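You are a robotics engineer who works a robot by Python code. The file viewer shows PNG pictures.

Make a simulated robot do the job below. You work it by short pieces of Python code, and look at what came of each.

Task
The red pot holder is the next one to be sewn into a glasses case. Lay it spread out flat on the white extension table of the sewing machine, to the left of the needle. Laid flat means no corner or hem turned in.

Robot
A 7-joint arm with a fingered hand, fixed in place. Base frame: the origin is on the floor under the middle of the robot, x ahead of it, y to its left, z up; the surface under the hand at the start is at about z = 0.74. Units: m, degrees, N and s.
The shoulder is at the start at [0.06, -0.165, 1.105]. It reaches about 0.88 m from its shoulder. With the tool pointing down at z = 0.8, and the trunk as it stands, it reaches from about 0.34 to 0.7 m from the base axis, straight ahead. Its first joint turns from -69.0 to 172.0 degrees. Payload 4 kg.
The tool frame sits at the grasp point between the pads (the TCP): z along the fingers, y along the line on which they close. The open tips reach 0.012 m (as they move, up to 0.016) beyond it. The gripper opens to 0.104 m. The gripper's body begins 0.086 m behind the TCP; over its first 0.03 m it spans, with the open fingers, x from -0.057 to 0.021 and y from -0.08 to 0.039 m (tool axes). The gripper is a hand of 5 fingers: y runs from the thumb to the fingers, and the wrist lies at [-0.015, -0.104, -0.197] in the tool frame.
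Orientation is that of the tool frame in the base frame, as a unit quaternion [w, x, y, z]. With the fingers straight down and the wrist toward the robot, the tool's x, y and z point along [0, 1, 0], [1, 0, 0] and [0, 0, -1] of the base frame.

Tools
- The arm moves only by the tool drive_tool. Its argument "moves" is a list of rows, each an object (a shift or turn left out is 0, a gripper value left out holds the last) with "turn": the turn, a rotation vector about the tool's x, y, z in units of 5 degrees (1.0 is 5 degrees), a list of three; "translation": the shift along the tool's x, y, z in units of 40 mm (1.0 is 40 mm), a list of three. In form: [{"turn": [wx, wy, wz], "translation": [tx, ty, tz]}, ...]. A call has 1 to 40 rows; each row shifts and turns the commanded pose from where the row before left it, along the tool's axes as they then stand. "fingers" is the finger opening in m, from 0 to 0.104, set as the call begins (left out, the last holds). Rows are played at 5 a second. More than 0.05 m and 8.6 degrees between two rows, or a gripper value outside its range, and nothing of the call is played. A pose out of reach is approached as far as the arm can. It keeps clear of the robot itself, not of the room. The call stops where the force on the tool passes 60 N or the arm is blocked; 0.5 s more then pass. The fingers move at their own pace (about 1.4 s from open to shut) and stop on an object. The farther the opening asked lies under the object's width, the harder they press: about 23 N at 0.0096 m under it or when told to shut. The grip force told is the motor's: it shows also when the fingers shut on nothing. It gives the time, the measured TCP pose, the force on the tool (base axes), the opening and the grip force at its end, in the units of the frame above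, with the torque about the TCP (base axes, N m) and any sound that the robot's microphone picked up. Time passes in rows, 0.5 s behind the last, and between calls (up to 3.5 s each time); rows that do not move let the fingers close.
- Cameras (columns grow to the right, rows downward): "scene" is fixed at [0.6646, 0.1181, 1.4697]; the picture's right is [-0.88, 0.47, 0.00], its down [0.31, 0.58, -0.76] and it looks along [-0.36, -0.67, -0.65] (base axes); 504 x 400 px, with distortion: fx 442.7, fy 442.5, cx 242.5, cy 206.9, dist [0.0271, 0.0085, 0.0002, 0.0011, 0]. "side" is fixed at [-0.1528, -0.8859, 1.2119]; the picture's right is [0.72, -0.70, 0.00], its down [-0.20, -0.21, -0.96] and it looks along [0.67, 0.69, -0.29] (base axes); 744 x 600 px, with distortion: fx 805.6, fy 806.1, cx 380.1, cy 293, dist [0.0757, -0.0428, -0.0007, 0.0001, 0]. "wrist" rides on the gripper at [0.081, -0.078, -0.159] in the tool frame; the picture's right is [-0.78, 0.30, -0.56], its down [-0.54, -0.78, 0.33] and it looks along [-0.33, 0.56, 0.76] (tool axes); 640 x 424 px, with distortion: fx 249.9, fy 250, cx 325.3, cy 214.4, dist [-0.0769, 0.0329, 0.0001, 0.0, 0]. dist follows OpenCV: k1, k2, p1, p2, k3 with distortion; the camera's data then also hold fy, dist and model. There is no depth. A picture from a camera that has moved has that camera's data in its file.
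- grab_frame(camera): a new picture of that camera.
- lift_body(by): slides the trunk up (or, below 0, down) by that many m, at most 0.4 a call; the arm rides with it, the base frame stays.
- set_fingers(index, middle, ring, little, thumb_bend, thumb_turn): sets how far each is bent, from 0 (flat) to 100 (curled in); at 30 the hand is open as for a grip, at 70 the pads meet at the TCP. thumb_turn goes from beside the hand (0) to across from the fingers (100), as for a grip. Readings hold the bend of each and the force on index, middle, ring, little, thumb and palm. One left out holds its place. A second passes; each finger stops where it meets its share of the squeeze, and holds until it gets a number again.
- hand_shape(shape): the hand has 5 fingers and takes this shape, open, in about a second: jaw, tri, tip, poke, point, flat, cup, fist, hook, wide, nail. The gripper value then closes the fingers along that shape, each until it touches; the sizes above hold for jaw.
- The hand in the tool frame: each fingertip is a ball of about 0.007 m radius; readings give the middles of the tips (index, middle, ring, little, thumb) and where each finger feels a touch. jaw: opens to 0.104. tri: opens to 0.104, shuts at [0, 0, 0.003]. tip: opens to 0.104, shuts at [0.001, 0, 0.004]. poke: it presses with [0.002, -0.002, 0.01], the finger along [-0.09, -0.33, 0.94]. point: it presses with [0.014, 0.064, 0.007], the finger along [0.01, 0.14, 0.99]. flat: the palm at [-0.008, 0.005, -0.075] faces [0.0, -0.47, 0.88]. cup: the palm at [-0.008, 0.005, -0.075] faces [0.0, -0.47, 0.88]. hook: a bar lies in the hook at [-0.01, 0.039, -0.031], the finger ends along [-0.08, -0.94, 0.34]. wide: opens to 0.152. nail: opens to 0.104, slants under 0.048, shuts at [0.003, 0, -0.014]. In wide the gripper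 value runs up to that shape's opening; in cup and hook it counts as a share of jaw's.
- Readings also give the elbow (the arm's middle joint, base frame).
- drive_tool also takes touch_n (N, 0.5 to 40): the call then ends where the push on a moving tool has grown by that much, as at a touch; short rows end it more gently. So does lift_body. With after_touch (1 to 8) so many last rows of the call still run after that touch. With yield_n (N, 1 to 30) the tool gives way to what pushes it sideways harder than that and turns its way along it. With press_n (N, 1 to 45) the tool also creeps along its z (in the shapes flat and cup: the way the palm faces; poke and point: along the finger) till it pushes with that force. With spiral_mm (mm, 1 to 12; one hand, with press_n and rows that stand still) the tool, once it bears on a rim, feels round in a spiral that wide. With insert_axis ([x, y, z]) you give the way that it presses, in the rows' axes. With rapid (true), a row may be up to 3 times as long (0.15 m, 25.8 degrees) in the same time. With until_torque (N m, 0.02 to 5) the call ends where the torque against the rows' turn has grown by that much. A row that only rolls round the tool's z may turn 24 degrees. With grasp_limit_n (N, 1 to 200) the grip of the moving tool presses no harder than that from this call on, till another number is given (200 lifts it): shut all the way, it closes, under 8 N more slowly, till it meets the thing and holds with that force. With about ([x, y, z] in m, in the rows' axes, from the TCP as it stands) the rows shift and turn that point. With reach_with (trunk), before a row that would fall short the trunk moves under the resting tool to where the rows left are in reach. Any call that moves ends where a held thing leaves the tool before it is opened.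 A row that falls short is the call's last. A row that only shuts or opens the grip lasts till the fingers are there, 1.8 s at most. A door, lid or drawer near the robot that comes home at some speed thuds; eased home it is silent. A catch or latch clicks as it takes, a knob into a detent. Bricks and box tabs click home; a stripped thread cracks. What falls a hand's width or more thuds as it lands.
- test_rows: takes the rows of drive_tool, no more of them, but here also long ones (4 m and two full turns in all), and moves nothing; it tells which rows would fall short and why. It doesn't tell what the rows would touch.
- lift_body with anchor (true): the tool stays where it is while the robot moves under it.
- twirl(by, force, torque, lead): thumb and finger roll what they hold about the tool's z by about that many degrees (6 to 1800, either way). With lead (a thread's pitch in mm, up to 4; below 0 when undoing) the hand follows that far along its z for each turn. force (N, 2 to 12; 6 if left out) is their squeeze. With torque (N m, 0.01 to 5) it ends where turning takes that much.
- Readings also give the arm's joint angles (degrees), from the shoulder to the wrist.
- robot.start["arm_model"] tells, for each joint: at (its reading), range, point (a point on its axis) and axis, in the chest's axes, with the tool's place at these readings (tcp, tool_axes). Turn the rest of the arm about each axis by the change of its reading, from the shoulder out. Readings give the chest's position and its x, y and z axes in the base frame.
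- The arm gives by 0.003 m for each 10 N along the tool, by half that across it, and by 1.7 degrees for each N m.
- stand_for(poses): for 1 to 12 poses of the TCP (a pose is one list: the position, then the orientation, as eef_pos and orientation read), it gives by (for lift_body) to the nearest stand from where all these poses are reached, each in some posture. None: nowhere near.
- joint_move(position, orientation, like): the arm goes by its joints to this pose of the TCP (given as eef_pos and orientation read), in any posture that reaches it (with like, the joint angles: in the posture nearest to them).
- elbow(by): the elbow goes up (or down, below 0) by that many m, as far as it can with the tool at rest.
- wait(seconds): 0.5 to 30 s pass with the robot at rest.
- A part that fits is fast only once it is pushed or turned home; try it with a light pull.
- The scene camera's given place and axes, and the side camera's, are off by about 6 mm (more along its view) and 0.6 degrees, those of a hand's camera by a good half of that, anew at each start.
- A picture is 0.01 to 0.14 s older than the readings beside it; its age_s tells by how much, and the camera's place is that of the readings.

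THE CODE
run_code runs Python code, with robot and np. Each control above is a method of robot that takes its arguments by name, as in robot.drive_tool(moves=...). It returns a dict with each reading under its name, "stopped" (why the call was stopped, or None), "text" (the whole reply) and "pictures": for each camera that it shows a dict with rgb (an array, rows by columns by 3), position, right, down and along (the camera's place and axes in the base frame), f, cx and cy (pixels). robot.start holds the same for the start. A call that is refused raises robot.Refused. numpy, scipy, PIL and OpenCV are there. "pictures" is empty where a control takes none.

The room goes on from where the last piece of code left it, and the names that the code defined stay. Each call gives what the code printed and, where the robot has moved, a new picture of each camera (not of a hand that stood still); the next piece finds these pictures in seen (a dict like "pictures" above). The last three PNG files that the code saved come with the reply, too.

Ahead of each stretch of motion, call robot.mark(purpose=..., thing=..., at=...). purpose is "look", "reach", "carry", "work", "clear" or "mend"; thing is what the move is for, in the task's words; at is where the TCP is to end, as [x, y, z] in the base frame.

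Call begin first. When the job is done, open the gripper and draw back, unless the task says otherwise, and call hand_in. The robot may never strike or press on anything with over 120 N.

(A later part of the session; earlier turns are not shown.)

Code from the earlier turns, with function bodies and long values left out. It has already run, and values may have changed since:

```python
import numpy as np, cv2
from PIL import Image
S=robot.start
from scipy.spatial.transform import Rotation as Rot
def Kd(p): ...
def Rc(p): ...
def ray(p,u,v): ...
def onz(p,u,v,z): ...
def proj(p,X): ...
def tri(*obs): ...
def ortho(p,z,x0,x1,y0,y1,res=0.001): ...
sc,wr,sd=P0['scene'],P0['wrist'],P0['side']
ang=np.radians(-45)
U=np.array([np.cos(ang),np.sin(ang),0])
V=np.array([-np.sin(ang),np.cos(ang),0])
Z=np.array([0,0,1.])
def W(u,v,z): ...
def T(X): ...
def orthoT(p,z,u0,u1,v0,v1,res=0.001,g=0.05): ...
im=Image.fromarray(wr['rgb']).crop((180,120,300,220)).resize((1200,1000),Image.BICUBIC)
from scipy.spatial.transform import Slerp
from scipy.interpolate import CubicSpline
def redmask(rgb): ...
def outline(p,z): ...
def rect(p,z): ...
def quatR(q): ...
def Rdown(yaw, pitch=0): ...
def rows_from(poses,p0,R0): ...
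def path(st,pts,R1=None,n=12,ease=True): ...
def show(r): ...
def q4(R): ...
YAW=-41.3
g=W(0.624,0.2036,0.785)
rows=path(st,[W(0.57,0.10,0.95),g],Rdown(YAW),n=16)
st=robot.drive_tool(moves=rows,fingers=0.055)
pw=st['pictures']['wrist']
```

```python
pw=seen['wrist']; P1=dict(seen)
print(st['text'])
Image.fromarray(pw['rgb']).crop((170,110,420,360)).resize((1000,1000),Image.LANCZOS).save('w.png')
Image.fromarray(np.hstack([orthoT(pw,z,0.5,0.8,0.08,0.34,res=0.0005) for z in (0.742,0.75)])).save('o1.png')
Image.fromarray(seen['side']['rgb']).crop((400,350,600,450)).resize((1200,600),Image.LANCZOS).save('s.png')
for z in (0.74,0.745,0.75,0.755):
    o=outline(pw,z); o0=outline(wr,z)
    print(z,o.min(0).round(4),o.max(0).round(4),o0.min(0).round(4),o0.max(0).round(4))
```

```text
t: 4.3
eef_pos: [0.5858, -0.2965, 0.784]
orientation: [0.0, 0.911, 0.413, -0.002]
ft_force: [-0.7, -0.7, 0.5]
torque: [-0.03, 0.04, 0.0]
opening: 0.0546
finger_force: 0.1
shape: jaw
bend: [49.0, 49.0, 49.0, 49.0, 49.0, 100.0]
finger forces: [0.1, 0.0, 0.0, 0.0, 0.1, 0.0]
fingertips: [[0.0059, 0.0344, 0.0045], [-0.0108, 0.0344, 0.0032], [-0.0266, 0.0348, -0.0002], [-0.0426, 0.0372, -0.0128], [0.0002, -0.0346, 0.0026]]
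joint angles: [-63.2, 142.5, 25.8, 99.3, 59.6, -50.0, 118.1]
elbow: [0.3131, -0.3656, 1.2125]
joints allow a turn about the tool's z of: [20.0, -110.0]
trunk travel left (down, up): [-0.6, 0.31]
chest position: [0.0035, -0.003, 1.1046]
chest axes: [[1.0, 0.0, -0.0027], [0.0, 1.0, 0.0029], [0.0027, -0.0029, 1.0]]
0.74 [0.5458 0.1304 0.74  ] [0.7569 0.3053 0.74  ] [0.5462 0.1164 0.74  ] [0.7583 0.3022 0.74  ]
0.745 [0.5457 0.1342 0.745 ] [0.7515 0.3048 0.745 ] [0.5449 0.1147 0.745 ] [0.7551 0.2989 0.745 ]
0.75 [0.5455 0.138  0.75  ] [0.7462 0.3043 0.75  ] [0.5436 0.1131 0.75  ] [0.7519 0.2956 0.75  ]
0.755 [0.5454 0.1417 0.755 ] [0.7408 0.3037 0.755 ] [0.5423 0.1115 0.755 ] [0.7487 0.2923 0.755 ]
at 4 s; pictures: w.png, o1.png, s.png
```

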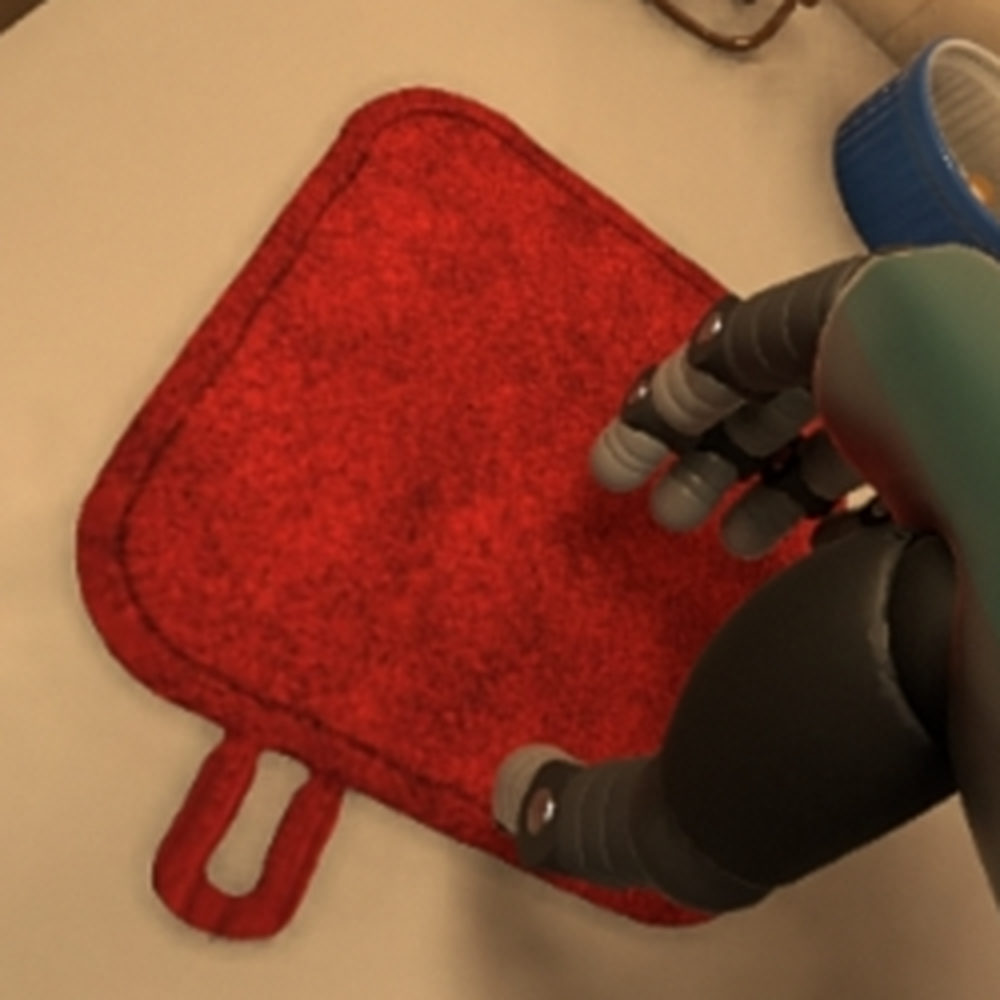

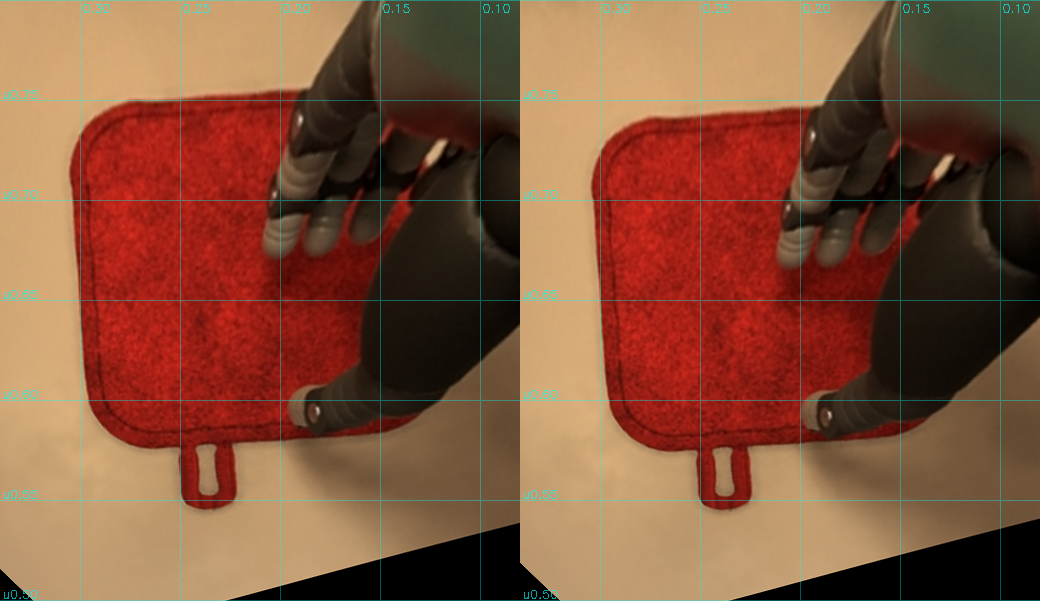

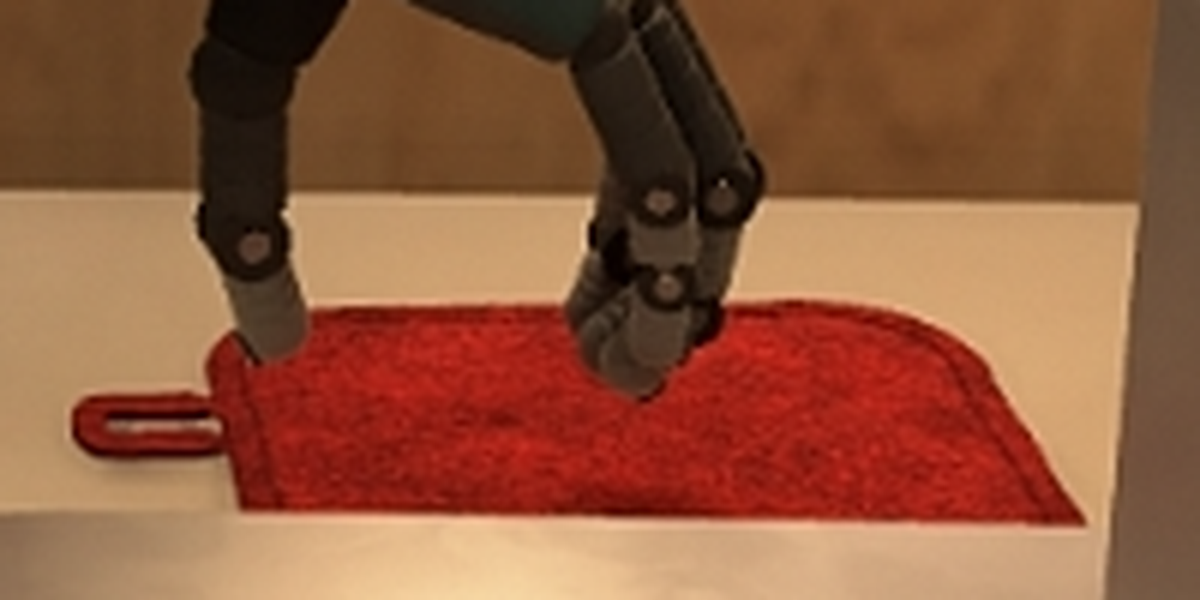

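```python
Rg=Rdown(YAW)
p0=np.array(st['eef_pos']);R0=quatR(st['orientation'])
poses=[(W(0.627,0.2065,0.777),Rg),(W(0.629,0.208,0.770),Rg)]+[(W(0.629,0.208,z),Rg) for z in np.arange(0.766,0.742,-0.003)]
robot.mark(purpose='reach',thing='red pot holder',at=[float(x) for x in W(0.629,0.208,0.755)])
st=robot.drive_tool(moves=rows_from(poses,p0,R0),touch_n=4); show(st); print(st['text'])
```

```text
{'stopped': None, 'eef_pos': [0.5899, -0.2974, 0.7538], 'orientation': [-0.003, 0.911, 0.413, 0.002], 'ft_force': [-0.4, -0.4, 1.8], 'torque': [-0.01, 0.01, 0.02], 'opening': 0.0549, 'finger_force': 0.1, 'finger forces': [0.0, 0.0, 0.1, 0.0, 0.0, 0.1], 'fingertips': [[0.0054, 0.035, 0.0028], [-0.0107, 0.0342, 0.0041], [-0.0266, 0.0348, -0.0002], [-0.0426, 0.0372, -0.0128], [0.0002, -0.0346, 0.0026]], 'bend': [49.0, 49.0, 49.0, 49.0, 49.0, 100.0], 'joint angles': [-66.2, 146.1, 22.2, 96.6, 57.5, -45.2, 123.6], 'elbow': [0.3314, -0.3499, 1.2053]}
desk frame [0.6274 0.2068 0.7538]
t: 7.4
eef_pos: [0.5899, -0.2974, 0.7538]
orientation: [-0.003, 0.911, 0.413, 0.002]
ft_force: [-0.4, -0.4, 1.8]
torque: [-0.01, 0.01, 0.02]
opening: 0.0549
finger_force: 0.1
shape: jaw
bend: [49.0, 49.0, 49.0, 49.0, 49.0, 100.0]
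finger forces: [0.0, 0.0, 0.1, 0.0, 0.0, 0.1]
fingertips: [[0.0054, 0.035, 0.0028], [-0.0107, 0.0342, 0.0041], [-0.0266, 0.0348, -0.0002], [-0.0426, 0.0372, -0.0128], [0.0002, -0.0346, 0.0026]]
joint angles: [-66.2, 146.1, 22.2, 96.6, 57.5, -45.2, 123.6]
elbow: [0.3314, -0.3499, 1.2053]
out of reach, approached as far as the arm can: row 9 (row 9: joint 1, 2 at its end (1 is at the shoulder); short by 0.005 m and 0.0 degrees)
joints allow a turn about the tool's z of: [0.0, -80.0]
trunk travel left (down, up): [-0.6, 0.31]
chest position: [0.0038, -0.0032, 1.1042]
chest axes: [[1.0, 0.0, -0.0027], [0.0, 1.0, 0.0027], [0.0027, -0.0027, 1.0]]
at 7 s; pictures: scene, wrist, side
```

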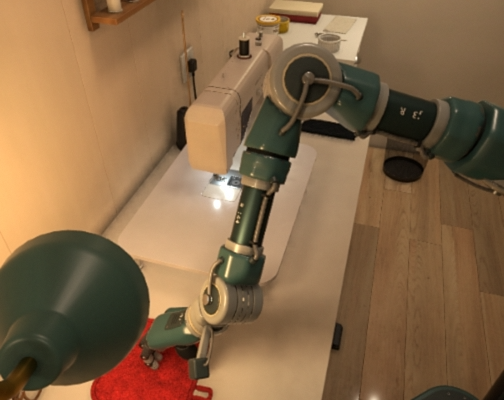

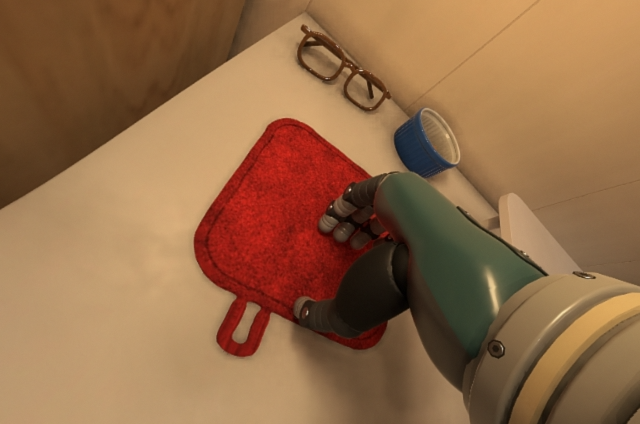

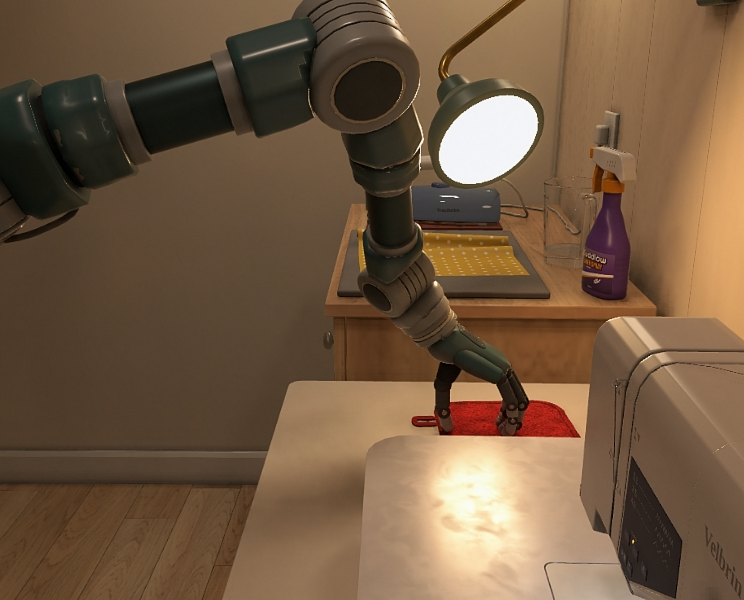

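```python
robot.mark(purpose='reach',thing='red pot holder',at=[float(x) for x in st['eef_pos']])
st=robot.lift_body(by=-0.06,anchor=True); show(st); print(st['text'])
```

```text
{'stopped': None, 'eef_pos': [0.5902, -0.2977, 0.7542], 'orientation': [-0.003, 0.911, 0.413, 0.002], 'ft_force': [-0.1, 1.1, 1.8], 'torque': [-0.04, -0.04, -0.01], 'opening': 0.0544, 'finger_force': 0.1, 'finger forces': [0.0, 0.0, 0.0, 0.0, 0.1, 0.0], 'fingertips': [[0.0056, 0.0348, 0.0035], [-0.0117, 0.0341, 0.0041], [-0.0266, 0.0348, -0.0002], [-0.0426, 0.0372, -0.0128], [0.0003, -0.0362, 0.003]], 'bend': [49.0, 49.0, 49.0, 49.0, 49.0, 100.0], 'joint angles': [-57.2, 145.5, 20.5, 100.1, 64.7, -46.2, 117.1], 'elbow': [0.3088, -0.3538, 1.1867]}
desk frame [0.6278 0.2068 0.7542]
t: 8.9
eef_pos: [0.5902, -0.2977, 0.7542]
orientation: [-0.003, 0.911, 0.413, 0.002]
ft_force: [-0.1, 1.1, 1.8]
torque: [-0.04, -0.04, -0.01]
opening: 0.0544
finger_force: 0.1
shape: jaw
bend: [49.0, 49.0, 49.0, 49.0, 49.0, 100.0]
finger forces: [0.0, 0.0, 0.0, 0.0, 0.1, 0.0]
fingertips: [[0.0056, 0.0348, 0.0035], [-0.0117, 0.0341, 0.0041], [-0.0266, 0.0348, -0.0002], [-0.0426, 0.0372, -0.0128], [0.0003, -0.0362, 0.003]]
joint angles: [-57.2, 145.5, 20.5, 100.1, 64.7, -46.2, 117.1]
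elbow: [0.3088, -0.3538, 1.1867]
trunk travel left (down, up): [-0.54, 0.37]
chest position: [0.0031, -0.0016, 1.0477]
chest axes: [[1.0, 0.0001, -0.0025], [-0.0001, 1.0, 0.0027], [0.0025, -0.0027, 1.0]]
at 9 s; pictures: scene, wrist, side
```

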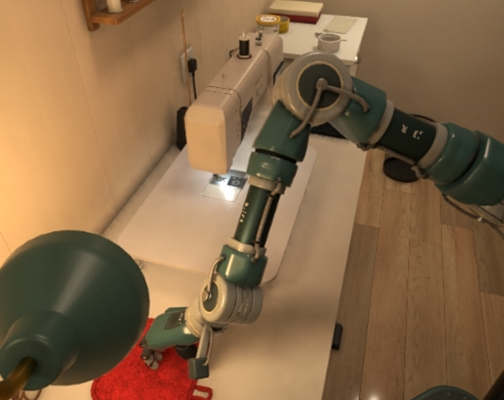

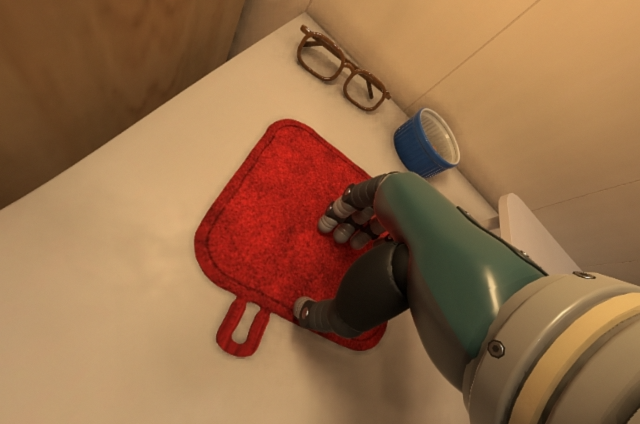

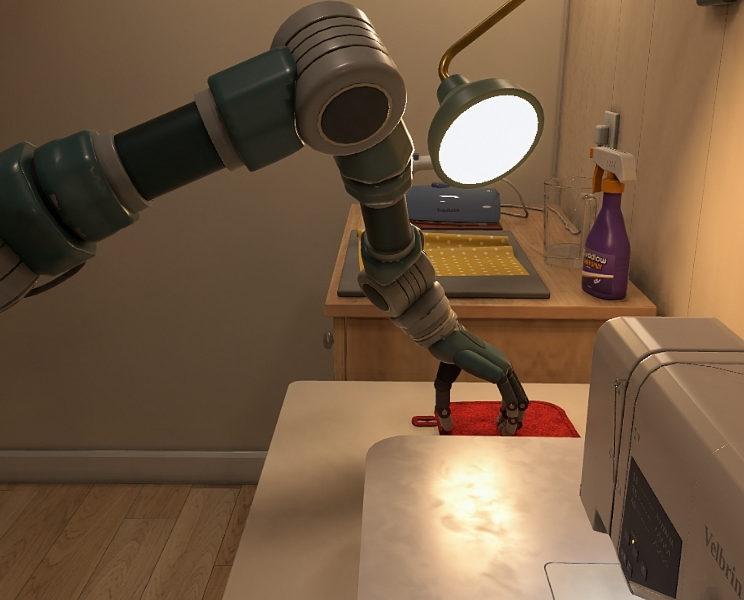

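```python
print(robot.test_rows(moves=[{'translation':[0,0,0.1]}]*5)['text'])
rows=path(st,[W(0.635,0.19,0.86),W(0.67,0.08,0.96),W(0.71,-0.07,0.96)],Rg,n=16)
print(robot.test_rows(moves=rows)['text'])
```

```text
every row is in reach
fingertips at the last pose, as now bent (base frame): [[0.619, -0.315, 0.729], [0.608, -0.328, 0.729], [0.598, -0.341, 0.733], [0.59, -0.353, 0.745], [0.563, -0.274, 0.73]]
every row is in reach
fingertips at the last pose, as now bent (base frame): [[0.481, -0.568, 0.956], [0.47, -0.581, 0.956], [0.46, -0.593, 0.96], [0.452, -0.606, 0.972], [0.425, -0.526, 0.957]]
at 9 s; pictures: scene, wrist, side
```

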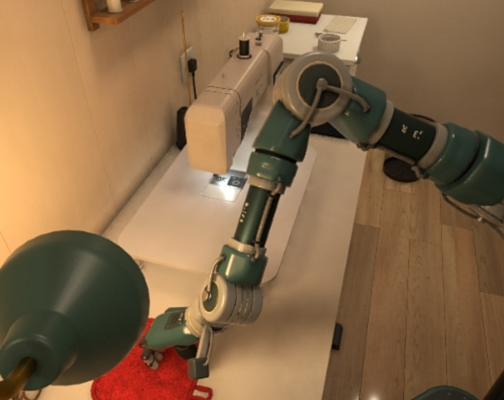

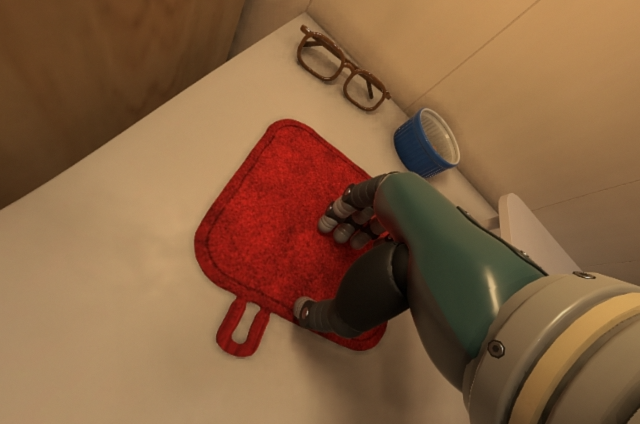

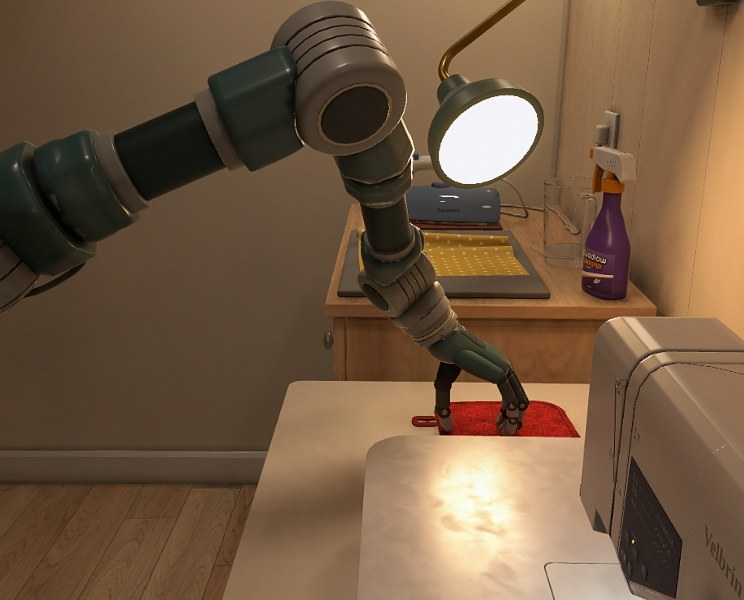

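```python
robot.mark(purpose='reach',thing='red pot holder',at=[float(x) for x in W(0.628,0.207,0.751)])
zero={'translation':[0,0,0]}
st=robot.drive_tool(moves=[zero]*3,press_n=6); show(st)
st=robot.drive_tool(moves=[zero]*3,press_n=6,fingers=0.0); show(st); print(st['text'])
def crops():
    w=robot.grab_frame(camera='wrist')['pictures']['wrist']; s=robot.grab_frame(camera='side')['pictures']['side']
    return w,s
w,s=crops()
Image.fromarray(w['rgb']).crop((170,110,420,360)).resize((1000,1000),Image.LANCZOS).save('w.png')
Image.fromarray(s['rgb']).crop((400,350,600,450)).resize((1200,600),Image.LANCZOS).save('s.png')
```

```text
{'stopped': None, 'eef_pos': [0.5903, -0.2977, 0.7533], 'orientation': [-0.001, 0.911, 0.412, 0.002], 'ft_force': [-1.1, 0.1, 4.9], 'torque': [-0.07, 0.0, -0.04], 'opening': 0.0548, 'finger_force': 0.0, 'finger forces': [0.0, 0.0, 0.0, 0.0, 0.0, 0.0], 'fingertips': [[0.0063, 0.034, 0.0026], [-0.0117, 0.0341, 0.0041], [-0.0266, 0.0348, -0.0002], [-0.0426, 0.0372, -0.0128], [0.0003, -0.0362, 0.003]], 'bend': [49.0, 49.0, 49.0, 49.0, 49.0, 100.0], 'joint angles': [-57.5, 145.7, 20.6, 100.0, 64.3, -46.3, 117.5], 'elbow': [0.3115, -0.3498, 1.1847]}
desk frame [0.6279 0.2069 0.7533]
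{'stopped': None, 'eef_pos': [0.5896, -0.2984, 0.7529], 'orientation': [-0.002, 0.911, 0.412, 0.002], 'ft_force': [1.0, -0.5, 7.4], 'torque': [-0.04, -0.03, 0.0], 'opening': 0.0361, 'finger_force': 0.1, 'finger forces': [0.0, 0.0, 0.0, 0.0, 0.1, 0.1], 'fingertips': [[0.0055, 0.0229, 0.0042], [-0.0105, 0.0242, 0.0036], [-0.0269, 0.0204, -0.0004], [-0.0428, 0.0221, -0.0118], [-0.0004, -0.0279, 0.0023]], 'bend': [57.0, 57.0, 60.0, 61.0, 55.0, 100.0], 'joint angles': [-57.5, 145.6, 20.6, 99.8, 64.5, -46.2, 117.3], 'elbow': [0.3115, -0.3498, 1.1847]}
desk frame [0.6279 0.2059 0.7529]
t: 10.9
eef_pos: [0.5896, -0.2984, 0.7529]
orientation: [-0.002, 0.911, 0.412, 0.002]
ft_force: [1.0, -0.5, 7.4]
mean force: [-0.2, 0.02, 5.85]
torque: [-0.04, -0.03, 0.0]
opening: 0.0361
finger_force: 0.1
shape: jaw
bend: [57.0, 57.0, 60.0, 61.0, 55.0, 100.0]
finger forces: [0.0, 0.0, 0.0, 0.0, 0.1, 0.1]
fingertips: [[0.0055, 0.0229, 0.0042], [-0.0105, 0.0242, 0.0036], [-0.0269, 0.0204, -0.0004], [-0.0428, 0.0221, -0.0118], [-0.0004, -0.0279, 0.0023]]
joint angles: [-57.5, 145.6, 20.6, 99.8, 64.5, -46.2, 117.3]
elbow: [0.3115, -0.3498, 1.1847]
joints allow a turn about the tool's z of: [30.0, -120.0]
trunk travel left (down, up): [-0.54, 0.37]
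chest position: [0.0025, -0.0022, 1.048]
chest axes: [[1.0, 0.0, -0.0019], [0.0, 1.0, 0.0025], [0.0019, -0.0025, 1.0]]
at 11 s; pictures: scene, wrist, side, w.png, s.png
```

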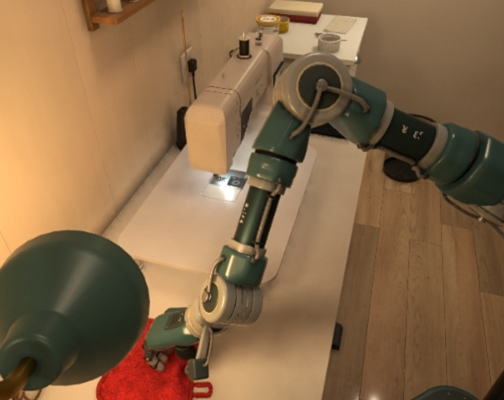

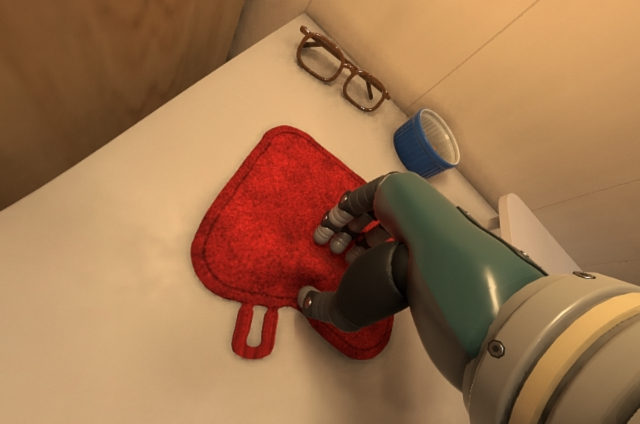

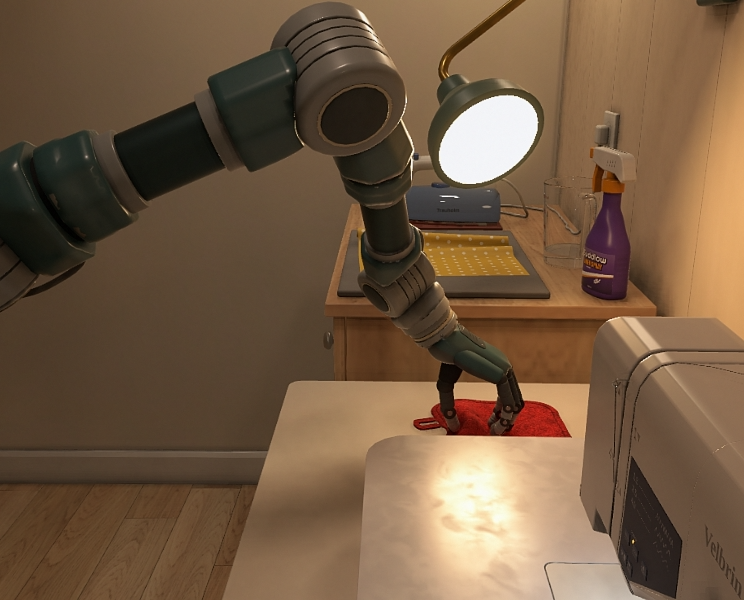

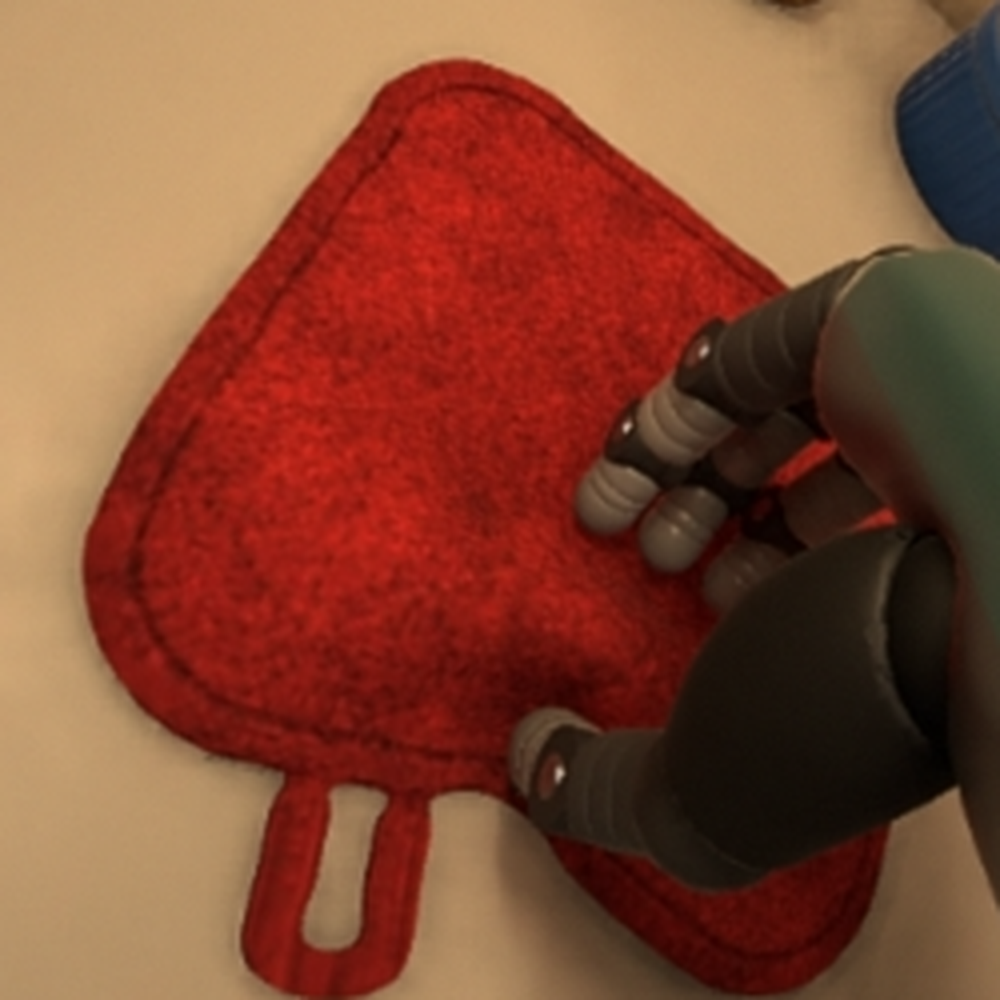

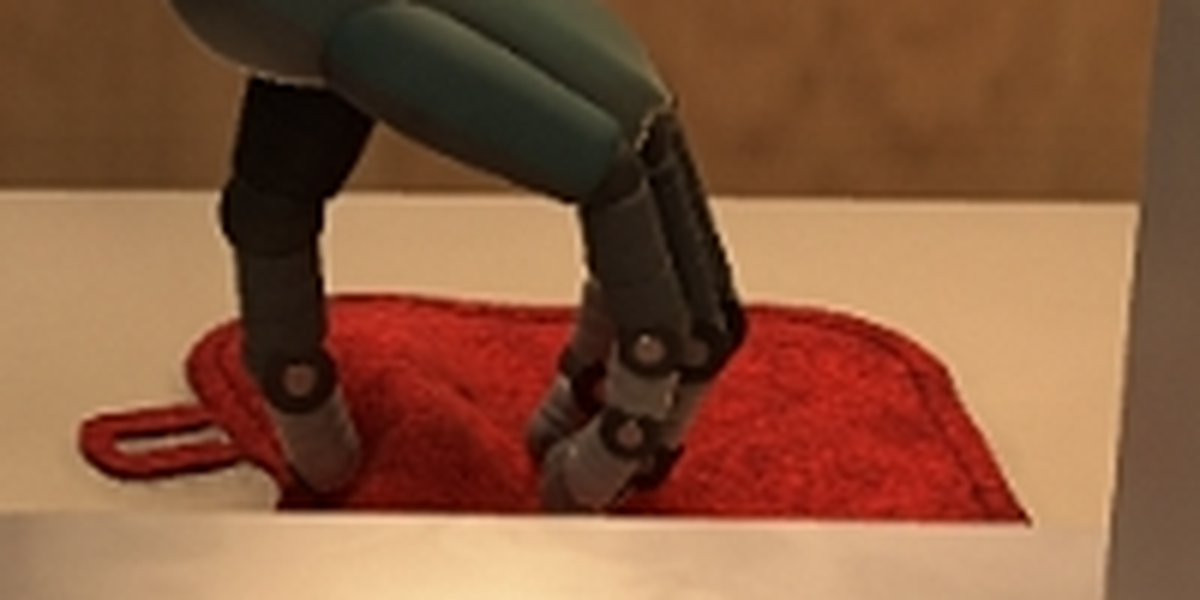

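```python
st=robot.drive_tool(moves=[zero]*6,press_n=5,fingers=0.0); show(st); print(st['text'])
w,s=crops()
Image.fromarray(w['rgb']).crop((170,110,420,380)).resize((1000,1080),Image.LANCZOS).save('w.png')
Image.fromarray(s['rgb']).crop((400,350,600,450)).resize((1200,600),Image.LANCZOS).save('s.png')
```

```text
{'stopped': None, 'eef_pos': [0.5906, -0.2975, 0.7549], 'orientation': [-0.002, 0.911, 0.412, 0.001], 'ft_force': [-1.0, -0.1, 4.7], 'torque': [-0.01, -0.01, 0.02], 'opening': 0.0, 'finger_force': 23.2, 'finger forces': [0.0, 0.1, 0.0, 0.1, 0.1, 0.0], 'fingertips': [[0.0046, 0.005, 0.0051], [-0.0108, 0.0039, 0.0039], [-0.0277, -0.0006, -0.0004], [-0.0431, 0.0022, -0.0119], [-0.0007, -0.01, 0.0027]], 'bend': [69.0, 71.0, 72.0, 72.0, 70.0, 100.0], 'joint angles': [-57.4, 145.7, 20.7, 99.9, 64.7, -46.3, 117.2], 'elbow': [0.3106, -0.3481, 1.1871]}
desk frame [0.628  0.2073 0.7549]
t: 14.4
eef_pos: [0.5906, -0.2975, 0.7549]
orientation: [-0.002, 0.911, 0.412, 0.001]
ft_force: [-1.0, -0.1, 4.7]
mean force: [-1.09, 0.41, 5.46]
torque: [-0.01, -0.01, 0.02]
opening: 0.0
finger_force: 23.2
shape: jaw
bend: [69.0, 71.0, 72.0, 72.0, 70.0, 100.0]
finger forces: [0.0, 0.1, 0.0, 0.1, 0.1, 0.0]
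fingertips: [[0.0046, 0.005, 0.0051], [-0.0108, 0.0039, 0.0039], [-0.0277, -0.0006, -0.0004], [-0.0431, 0.0022, -0.0119], [-0.0007, -0.01, 0.0027]]
joint angles: [-57.4, 145.7, 20.7, 99.9, 64.7, -46.3, 117.2]
elbow: [0.3106, -0.3481, 1.1871]
joints allow a turn about the tool's z of: [30.0, -120.0]
trunk travel left (down, up): [-0.54, 0.37]
chest position: [0.0026, -0.0022, 1.048]
chest axes: [[1.0, 0.0, -0.002], [0.0, 1.0, 0.0025], [0.002, -0.0025, 1.0]]
at 14 s; pictures: scene, wrist, side, w.png, s.png
```

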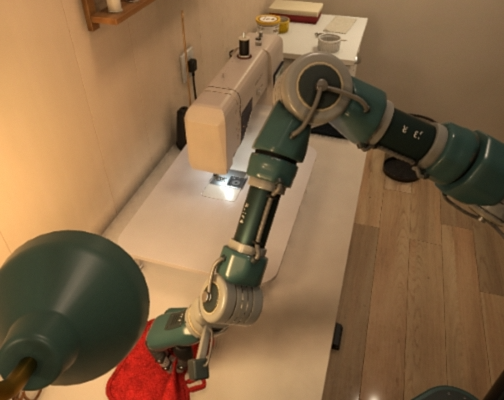

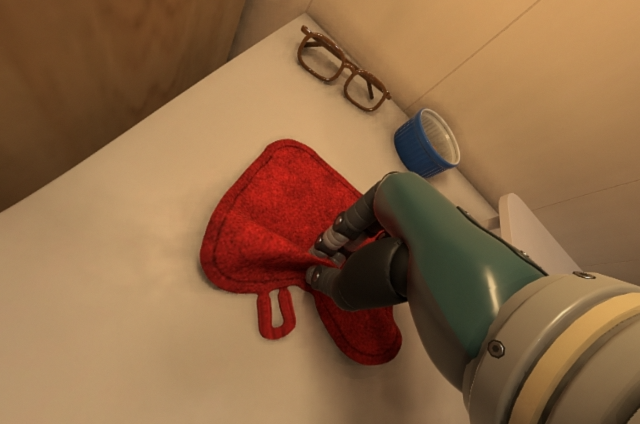

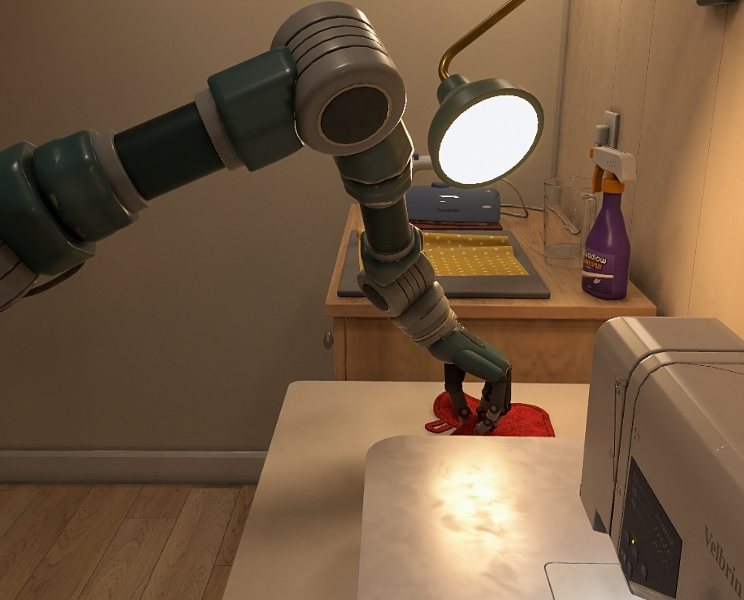

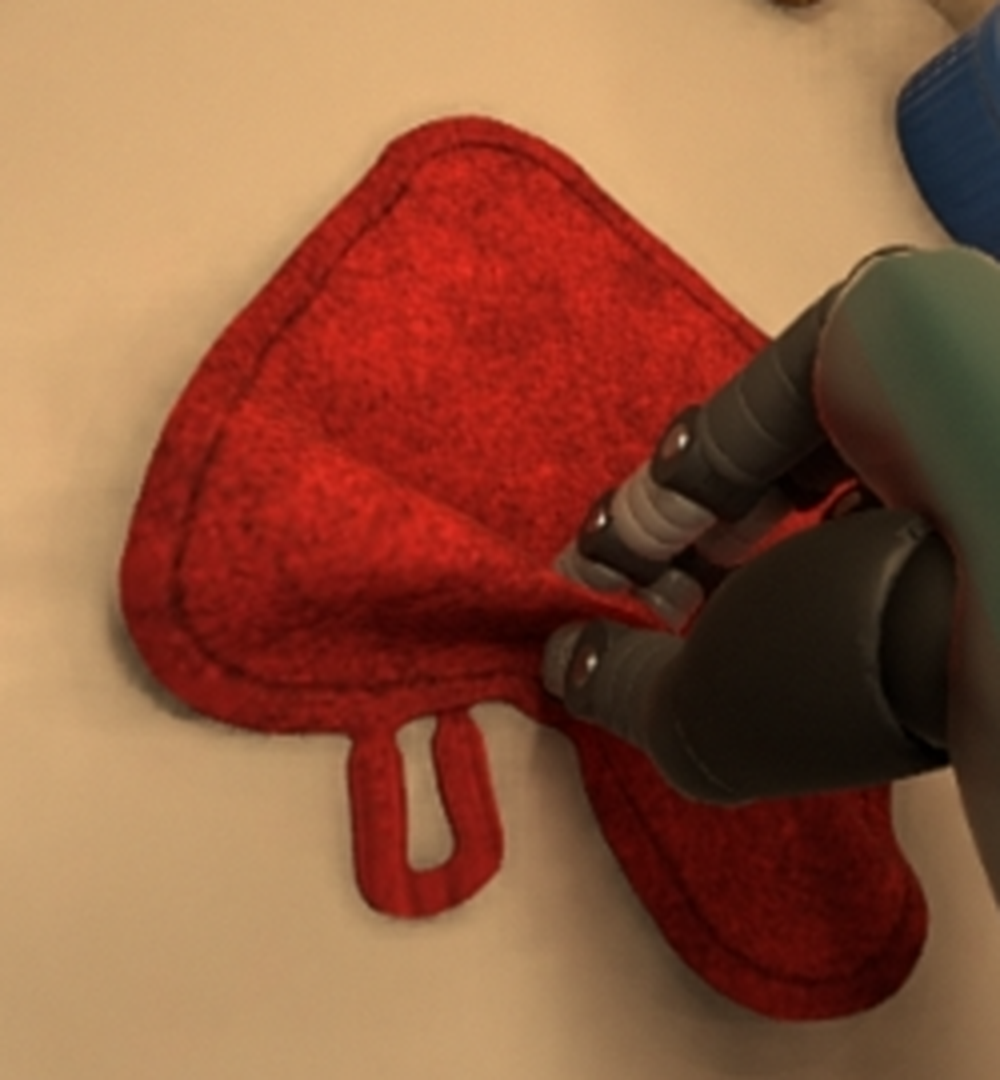

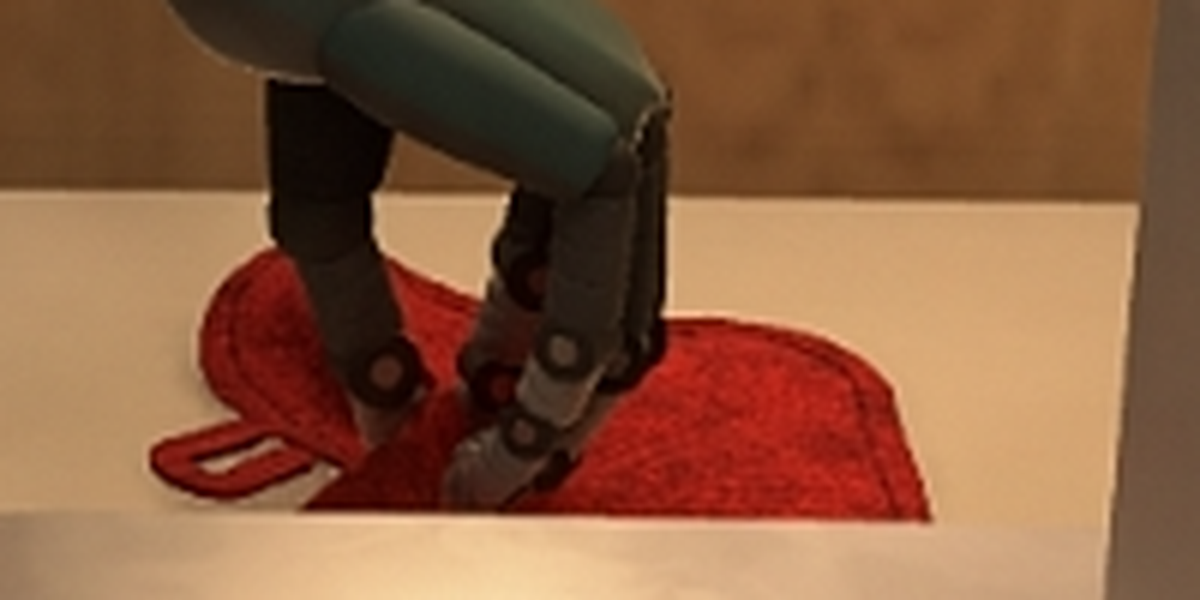

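```python
Rp=Rdown(-45)
goal=W(0.68,-0.075,0.95)
rows=path(st,[W(0.628,0.203,0.81),W(0.632,0.175,0.89),W(0.648,0.09,0.955),W(0.666,0.0,0.965),goal],Rp,n=20)
print(max(np.linalg.norm(r['translation'])*.04 for r in rows)); t=robot.test_rows(moves=rows)['text']; print(t)
if t.startswith('every row'):
    robot.mark(purpose='carry',thing='red pot holder',at=[float(x) for x in goal])
    st=robot.drive_tool(moves=rows); show(st); print(st['text'])
```

```text
0.029319149072586547
every row is in reach
fingertips at the last pose, as now bent (base frame): [[0.433, -0.534, 0.943], [0.421, -0.544, 0.944], [0.407, -0.553, 0.948], [0.397, -0.565, 0.96], [0.419, -0.527, 0.945]]
{'stopped': None, 'eef_pos': [0.426, -0.532, 0.9469], 'orientation': [-0.001, 0.923, 0.384, 0.0], 'ft_force': [0.3, 0.1, 0.4], 'torque': [-0.02, 0.0, 0.02], 'opening': 0.0, 'finger_force': 23.0, 'finger forces': [0.0, 0.0, 0.1, 0.1, 0.1, 0.1], 'fingertips': [[0.0046, 0.005, 0.0051], [-0.0108, 0.0039, 0.0039], [-0.0277, -0.0006, -0.0004], [-0.0431, 0.0022, -0.0119], [-0.0007, -0.01, 0.0027]], 'bend': [69.0, 71.0, 72.0, 72.0, 70.0, 100.0], 'joint angles': [31.5, 109.4, -28.3, 107.4, 75.9, -68.1, 58.8], 'elbow': [0.0218, -0.492, 1.1416]}
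desk frame [ 0.6774 -0.075   0.9469]
t: 19.5
eef_pos: [0.426, -0.532, 0.9469]
orientation: [-0.001, 0.923, 0.384, 0.0]
ft_force: [0.3, 0.1, 0.4]
torque: [-0.02, 0.0, 0.02]
opening: 0.0
finger_force: 23.0
shape: jaw
bend: [69.0, 71.0, 72.0, 72.0, 70.0, 100.0]
finger forces: [0.0, 0.0, 0.1, 0.1, 0.1, 0.1]
fingertips: [[0.0046, 0.005, 0.0051], [-0.0108, 0.0039, 0.0039], [-0.0277, -0.0006, -0.0004], [-0.0431, 0.0022, -0.0119], [-0.0007, -0.01, 0.0027]]
joint angles: [31.5, 109.4, -28.3, 107.4, 75.9, -68.1, 58.8]
elbow: [0.0218, -0.492, 1.1416]
joints allow a turn about the tool's z of: [160.0, -120.0]
trunk travel left (down, up): [-0.543, 0.367]
chest position: [0.0014, -0.0057, 1.0467]
chest axes: [[1.0, 0.0, -0.0009], [0.0, 1.0, 0.0043], [0.0009, -0.0043, 1.0]]
at 20 s; pictures: scene, wrist, side
```

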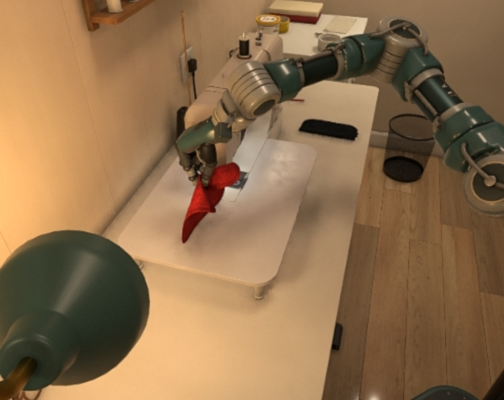

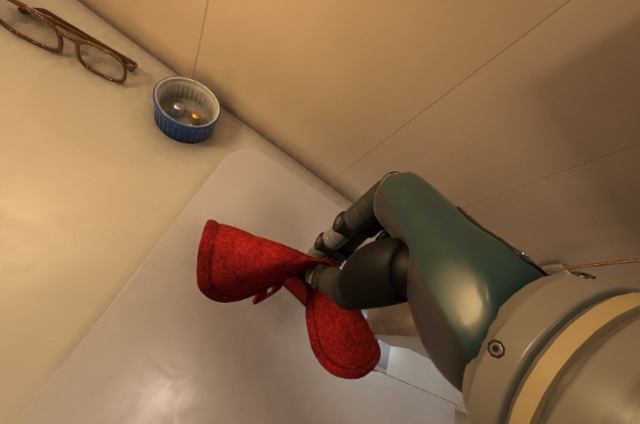

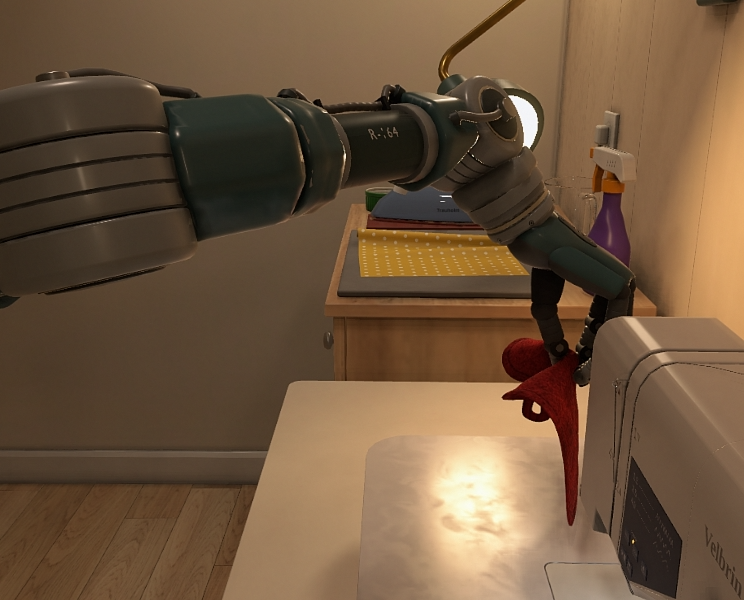

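```python
P2=dict(seen)
Image.fromarray(seen['wrist']['rgb']).crop((170,180,420,400)).resize((1000,880),Image.LANCZOS).save('w.png')
Image.fromarray(seen['side']['rgb']).crop((460,310,640,570)).resize((720,1040),Image.LANCZOS).save('s.png')
Image.fromarray(seen['scene']['rgb']).crop((140,130,280,270)).resize((980,980),Image.LANCZOS).save('c.png')
X,e=tri((seen['scene'],184,242),(seen['side'],571,525)); print(T(X),e)
for v in (-0.16,-0.12,-0.075,-0.03,0.01):
    o,r=ray(seen['side'],571,525); o,r=T(o),T(r); print(o+r*(v-o[1])/r[1])
for z in (0.82,0.83,0.84,0.85,0.86): print(T(onz(seen['scene'],184,242,z)))
```

```text
[ 0.69685373 -0.05663925  0.7814    ] [0.0085, 0.0085]
[ 0.66306458 -0.16        0.84406327]
[ 0.67313885 -0.12        0.8184511 ]
[ 0.6844724  -0.075       0.78963741]
[ 0.69580595 -0.03        0.76082372]
[0.70588022 0.01       0.73521155]
[ 0.68836655 -0.02509066  0.82      ]
[ 0.68371928 -0.01618589  0.83      ]
[ 0.67907202 -0.00728112  0.84      ]
[0.67442476 0.00162366 0.85      ]
[0.66977749 0.01052843 0.86      ]
at 20 s; pictures: w.png, s.png, c.png
```

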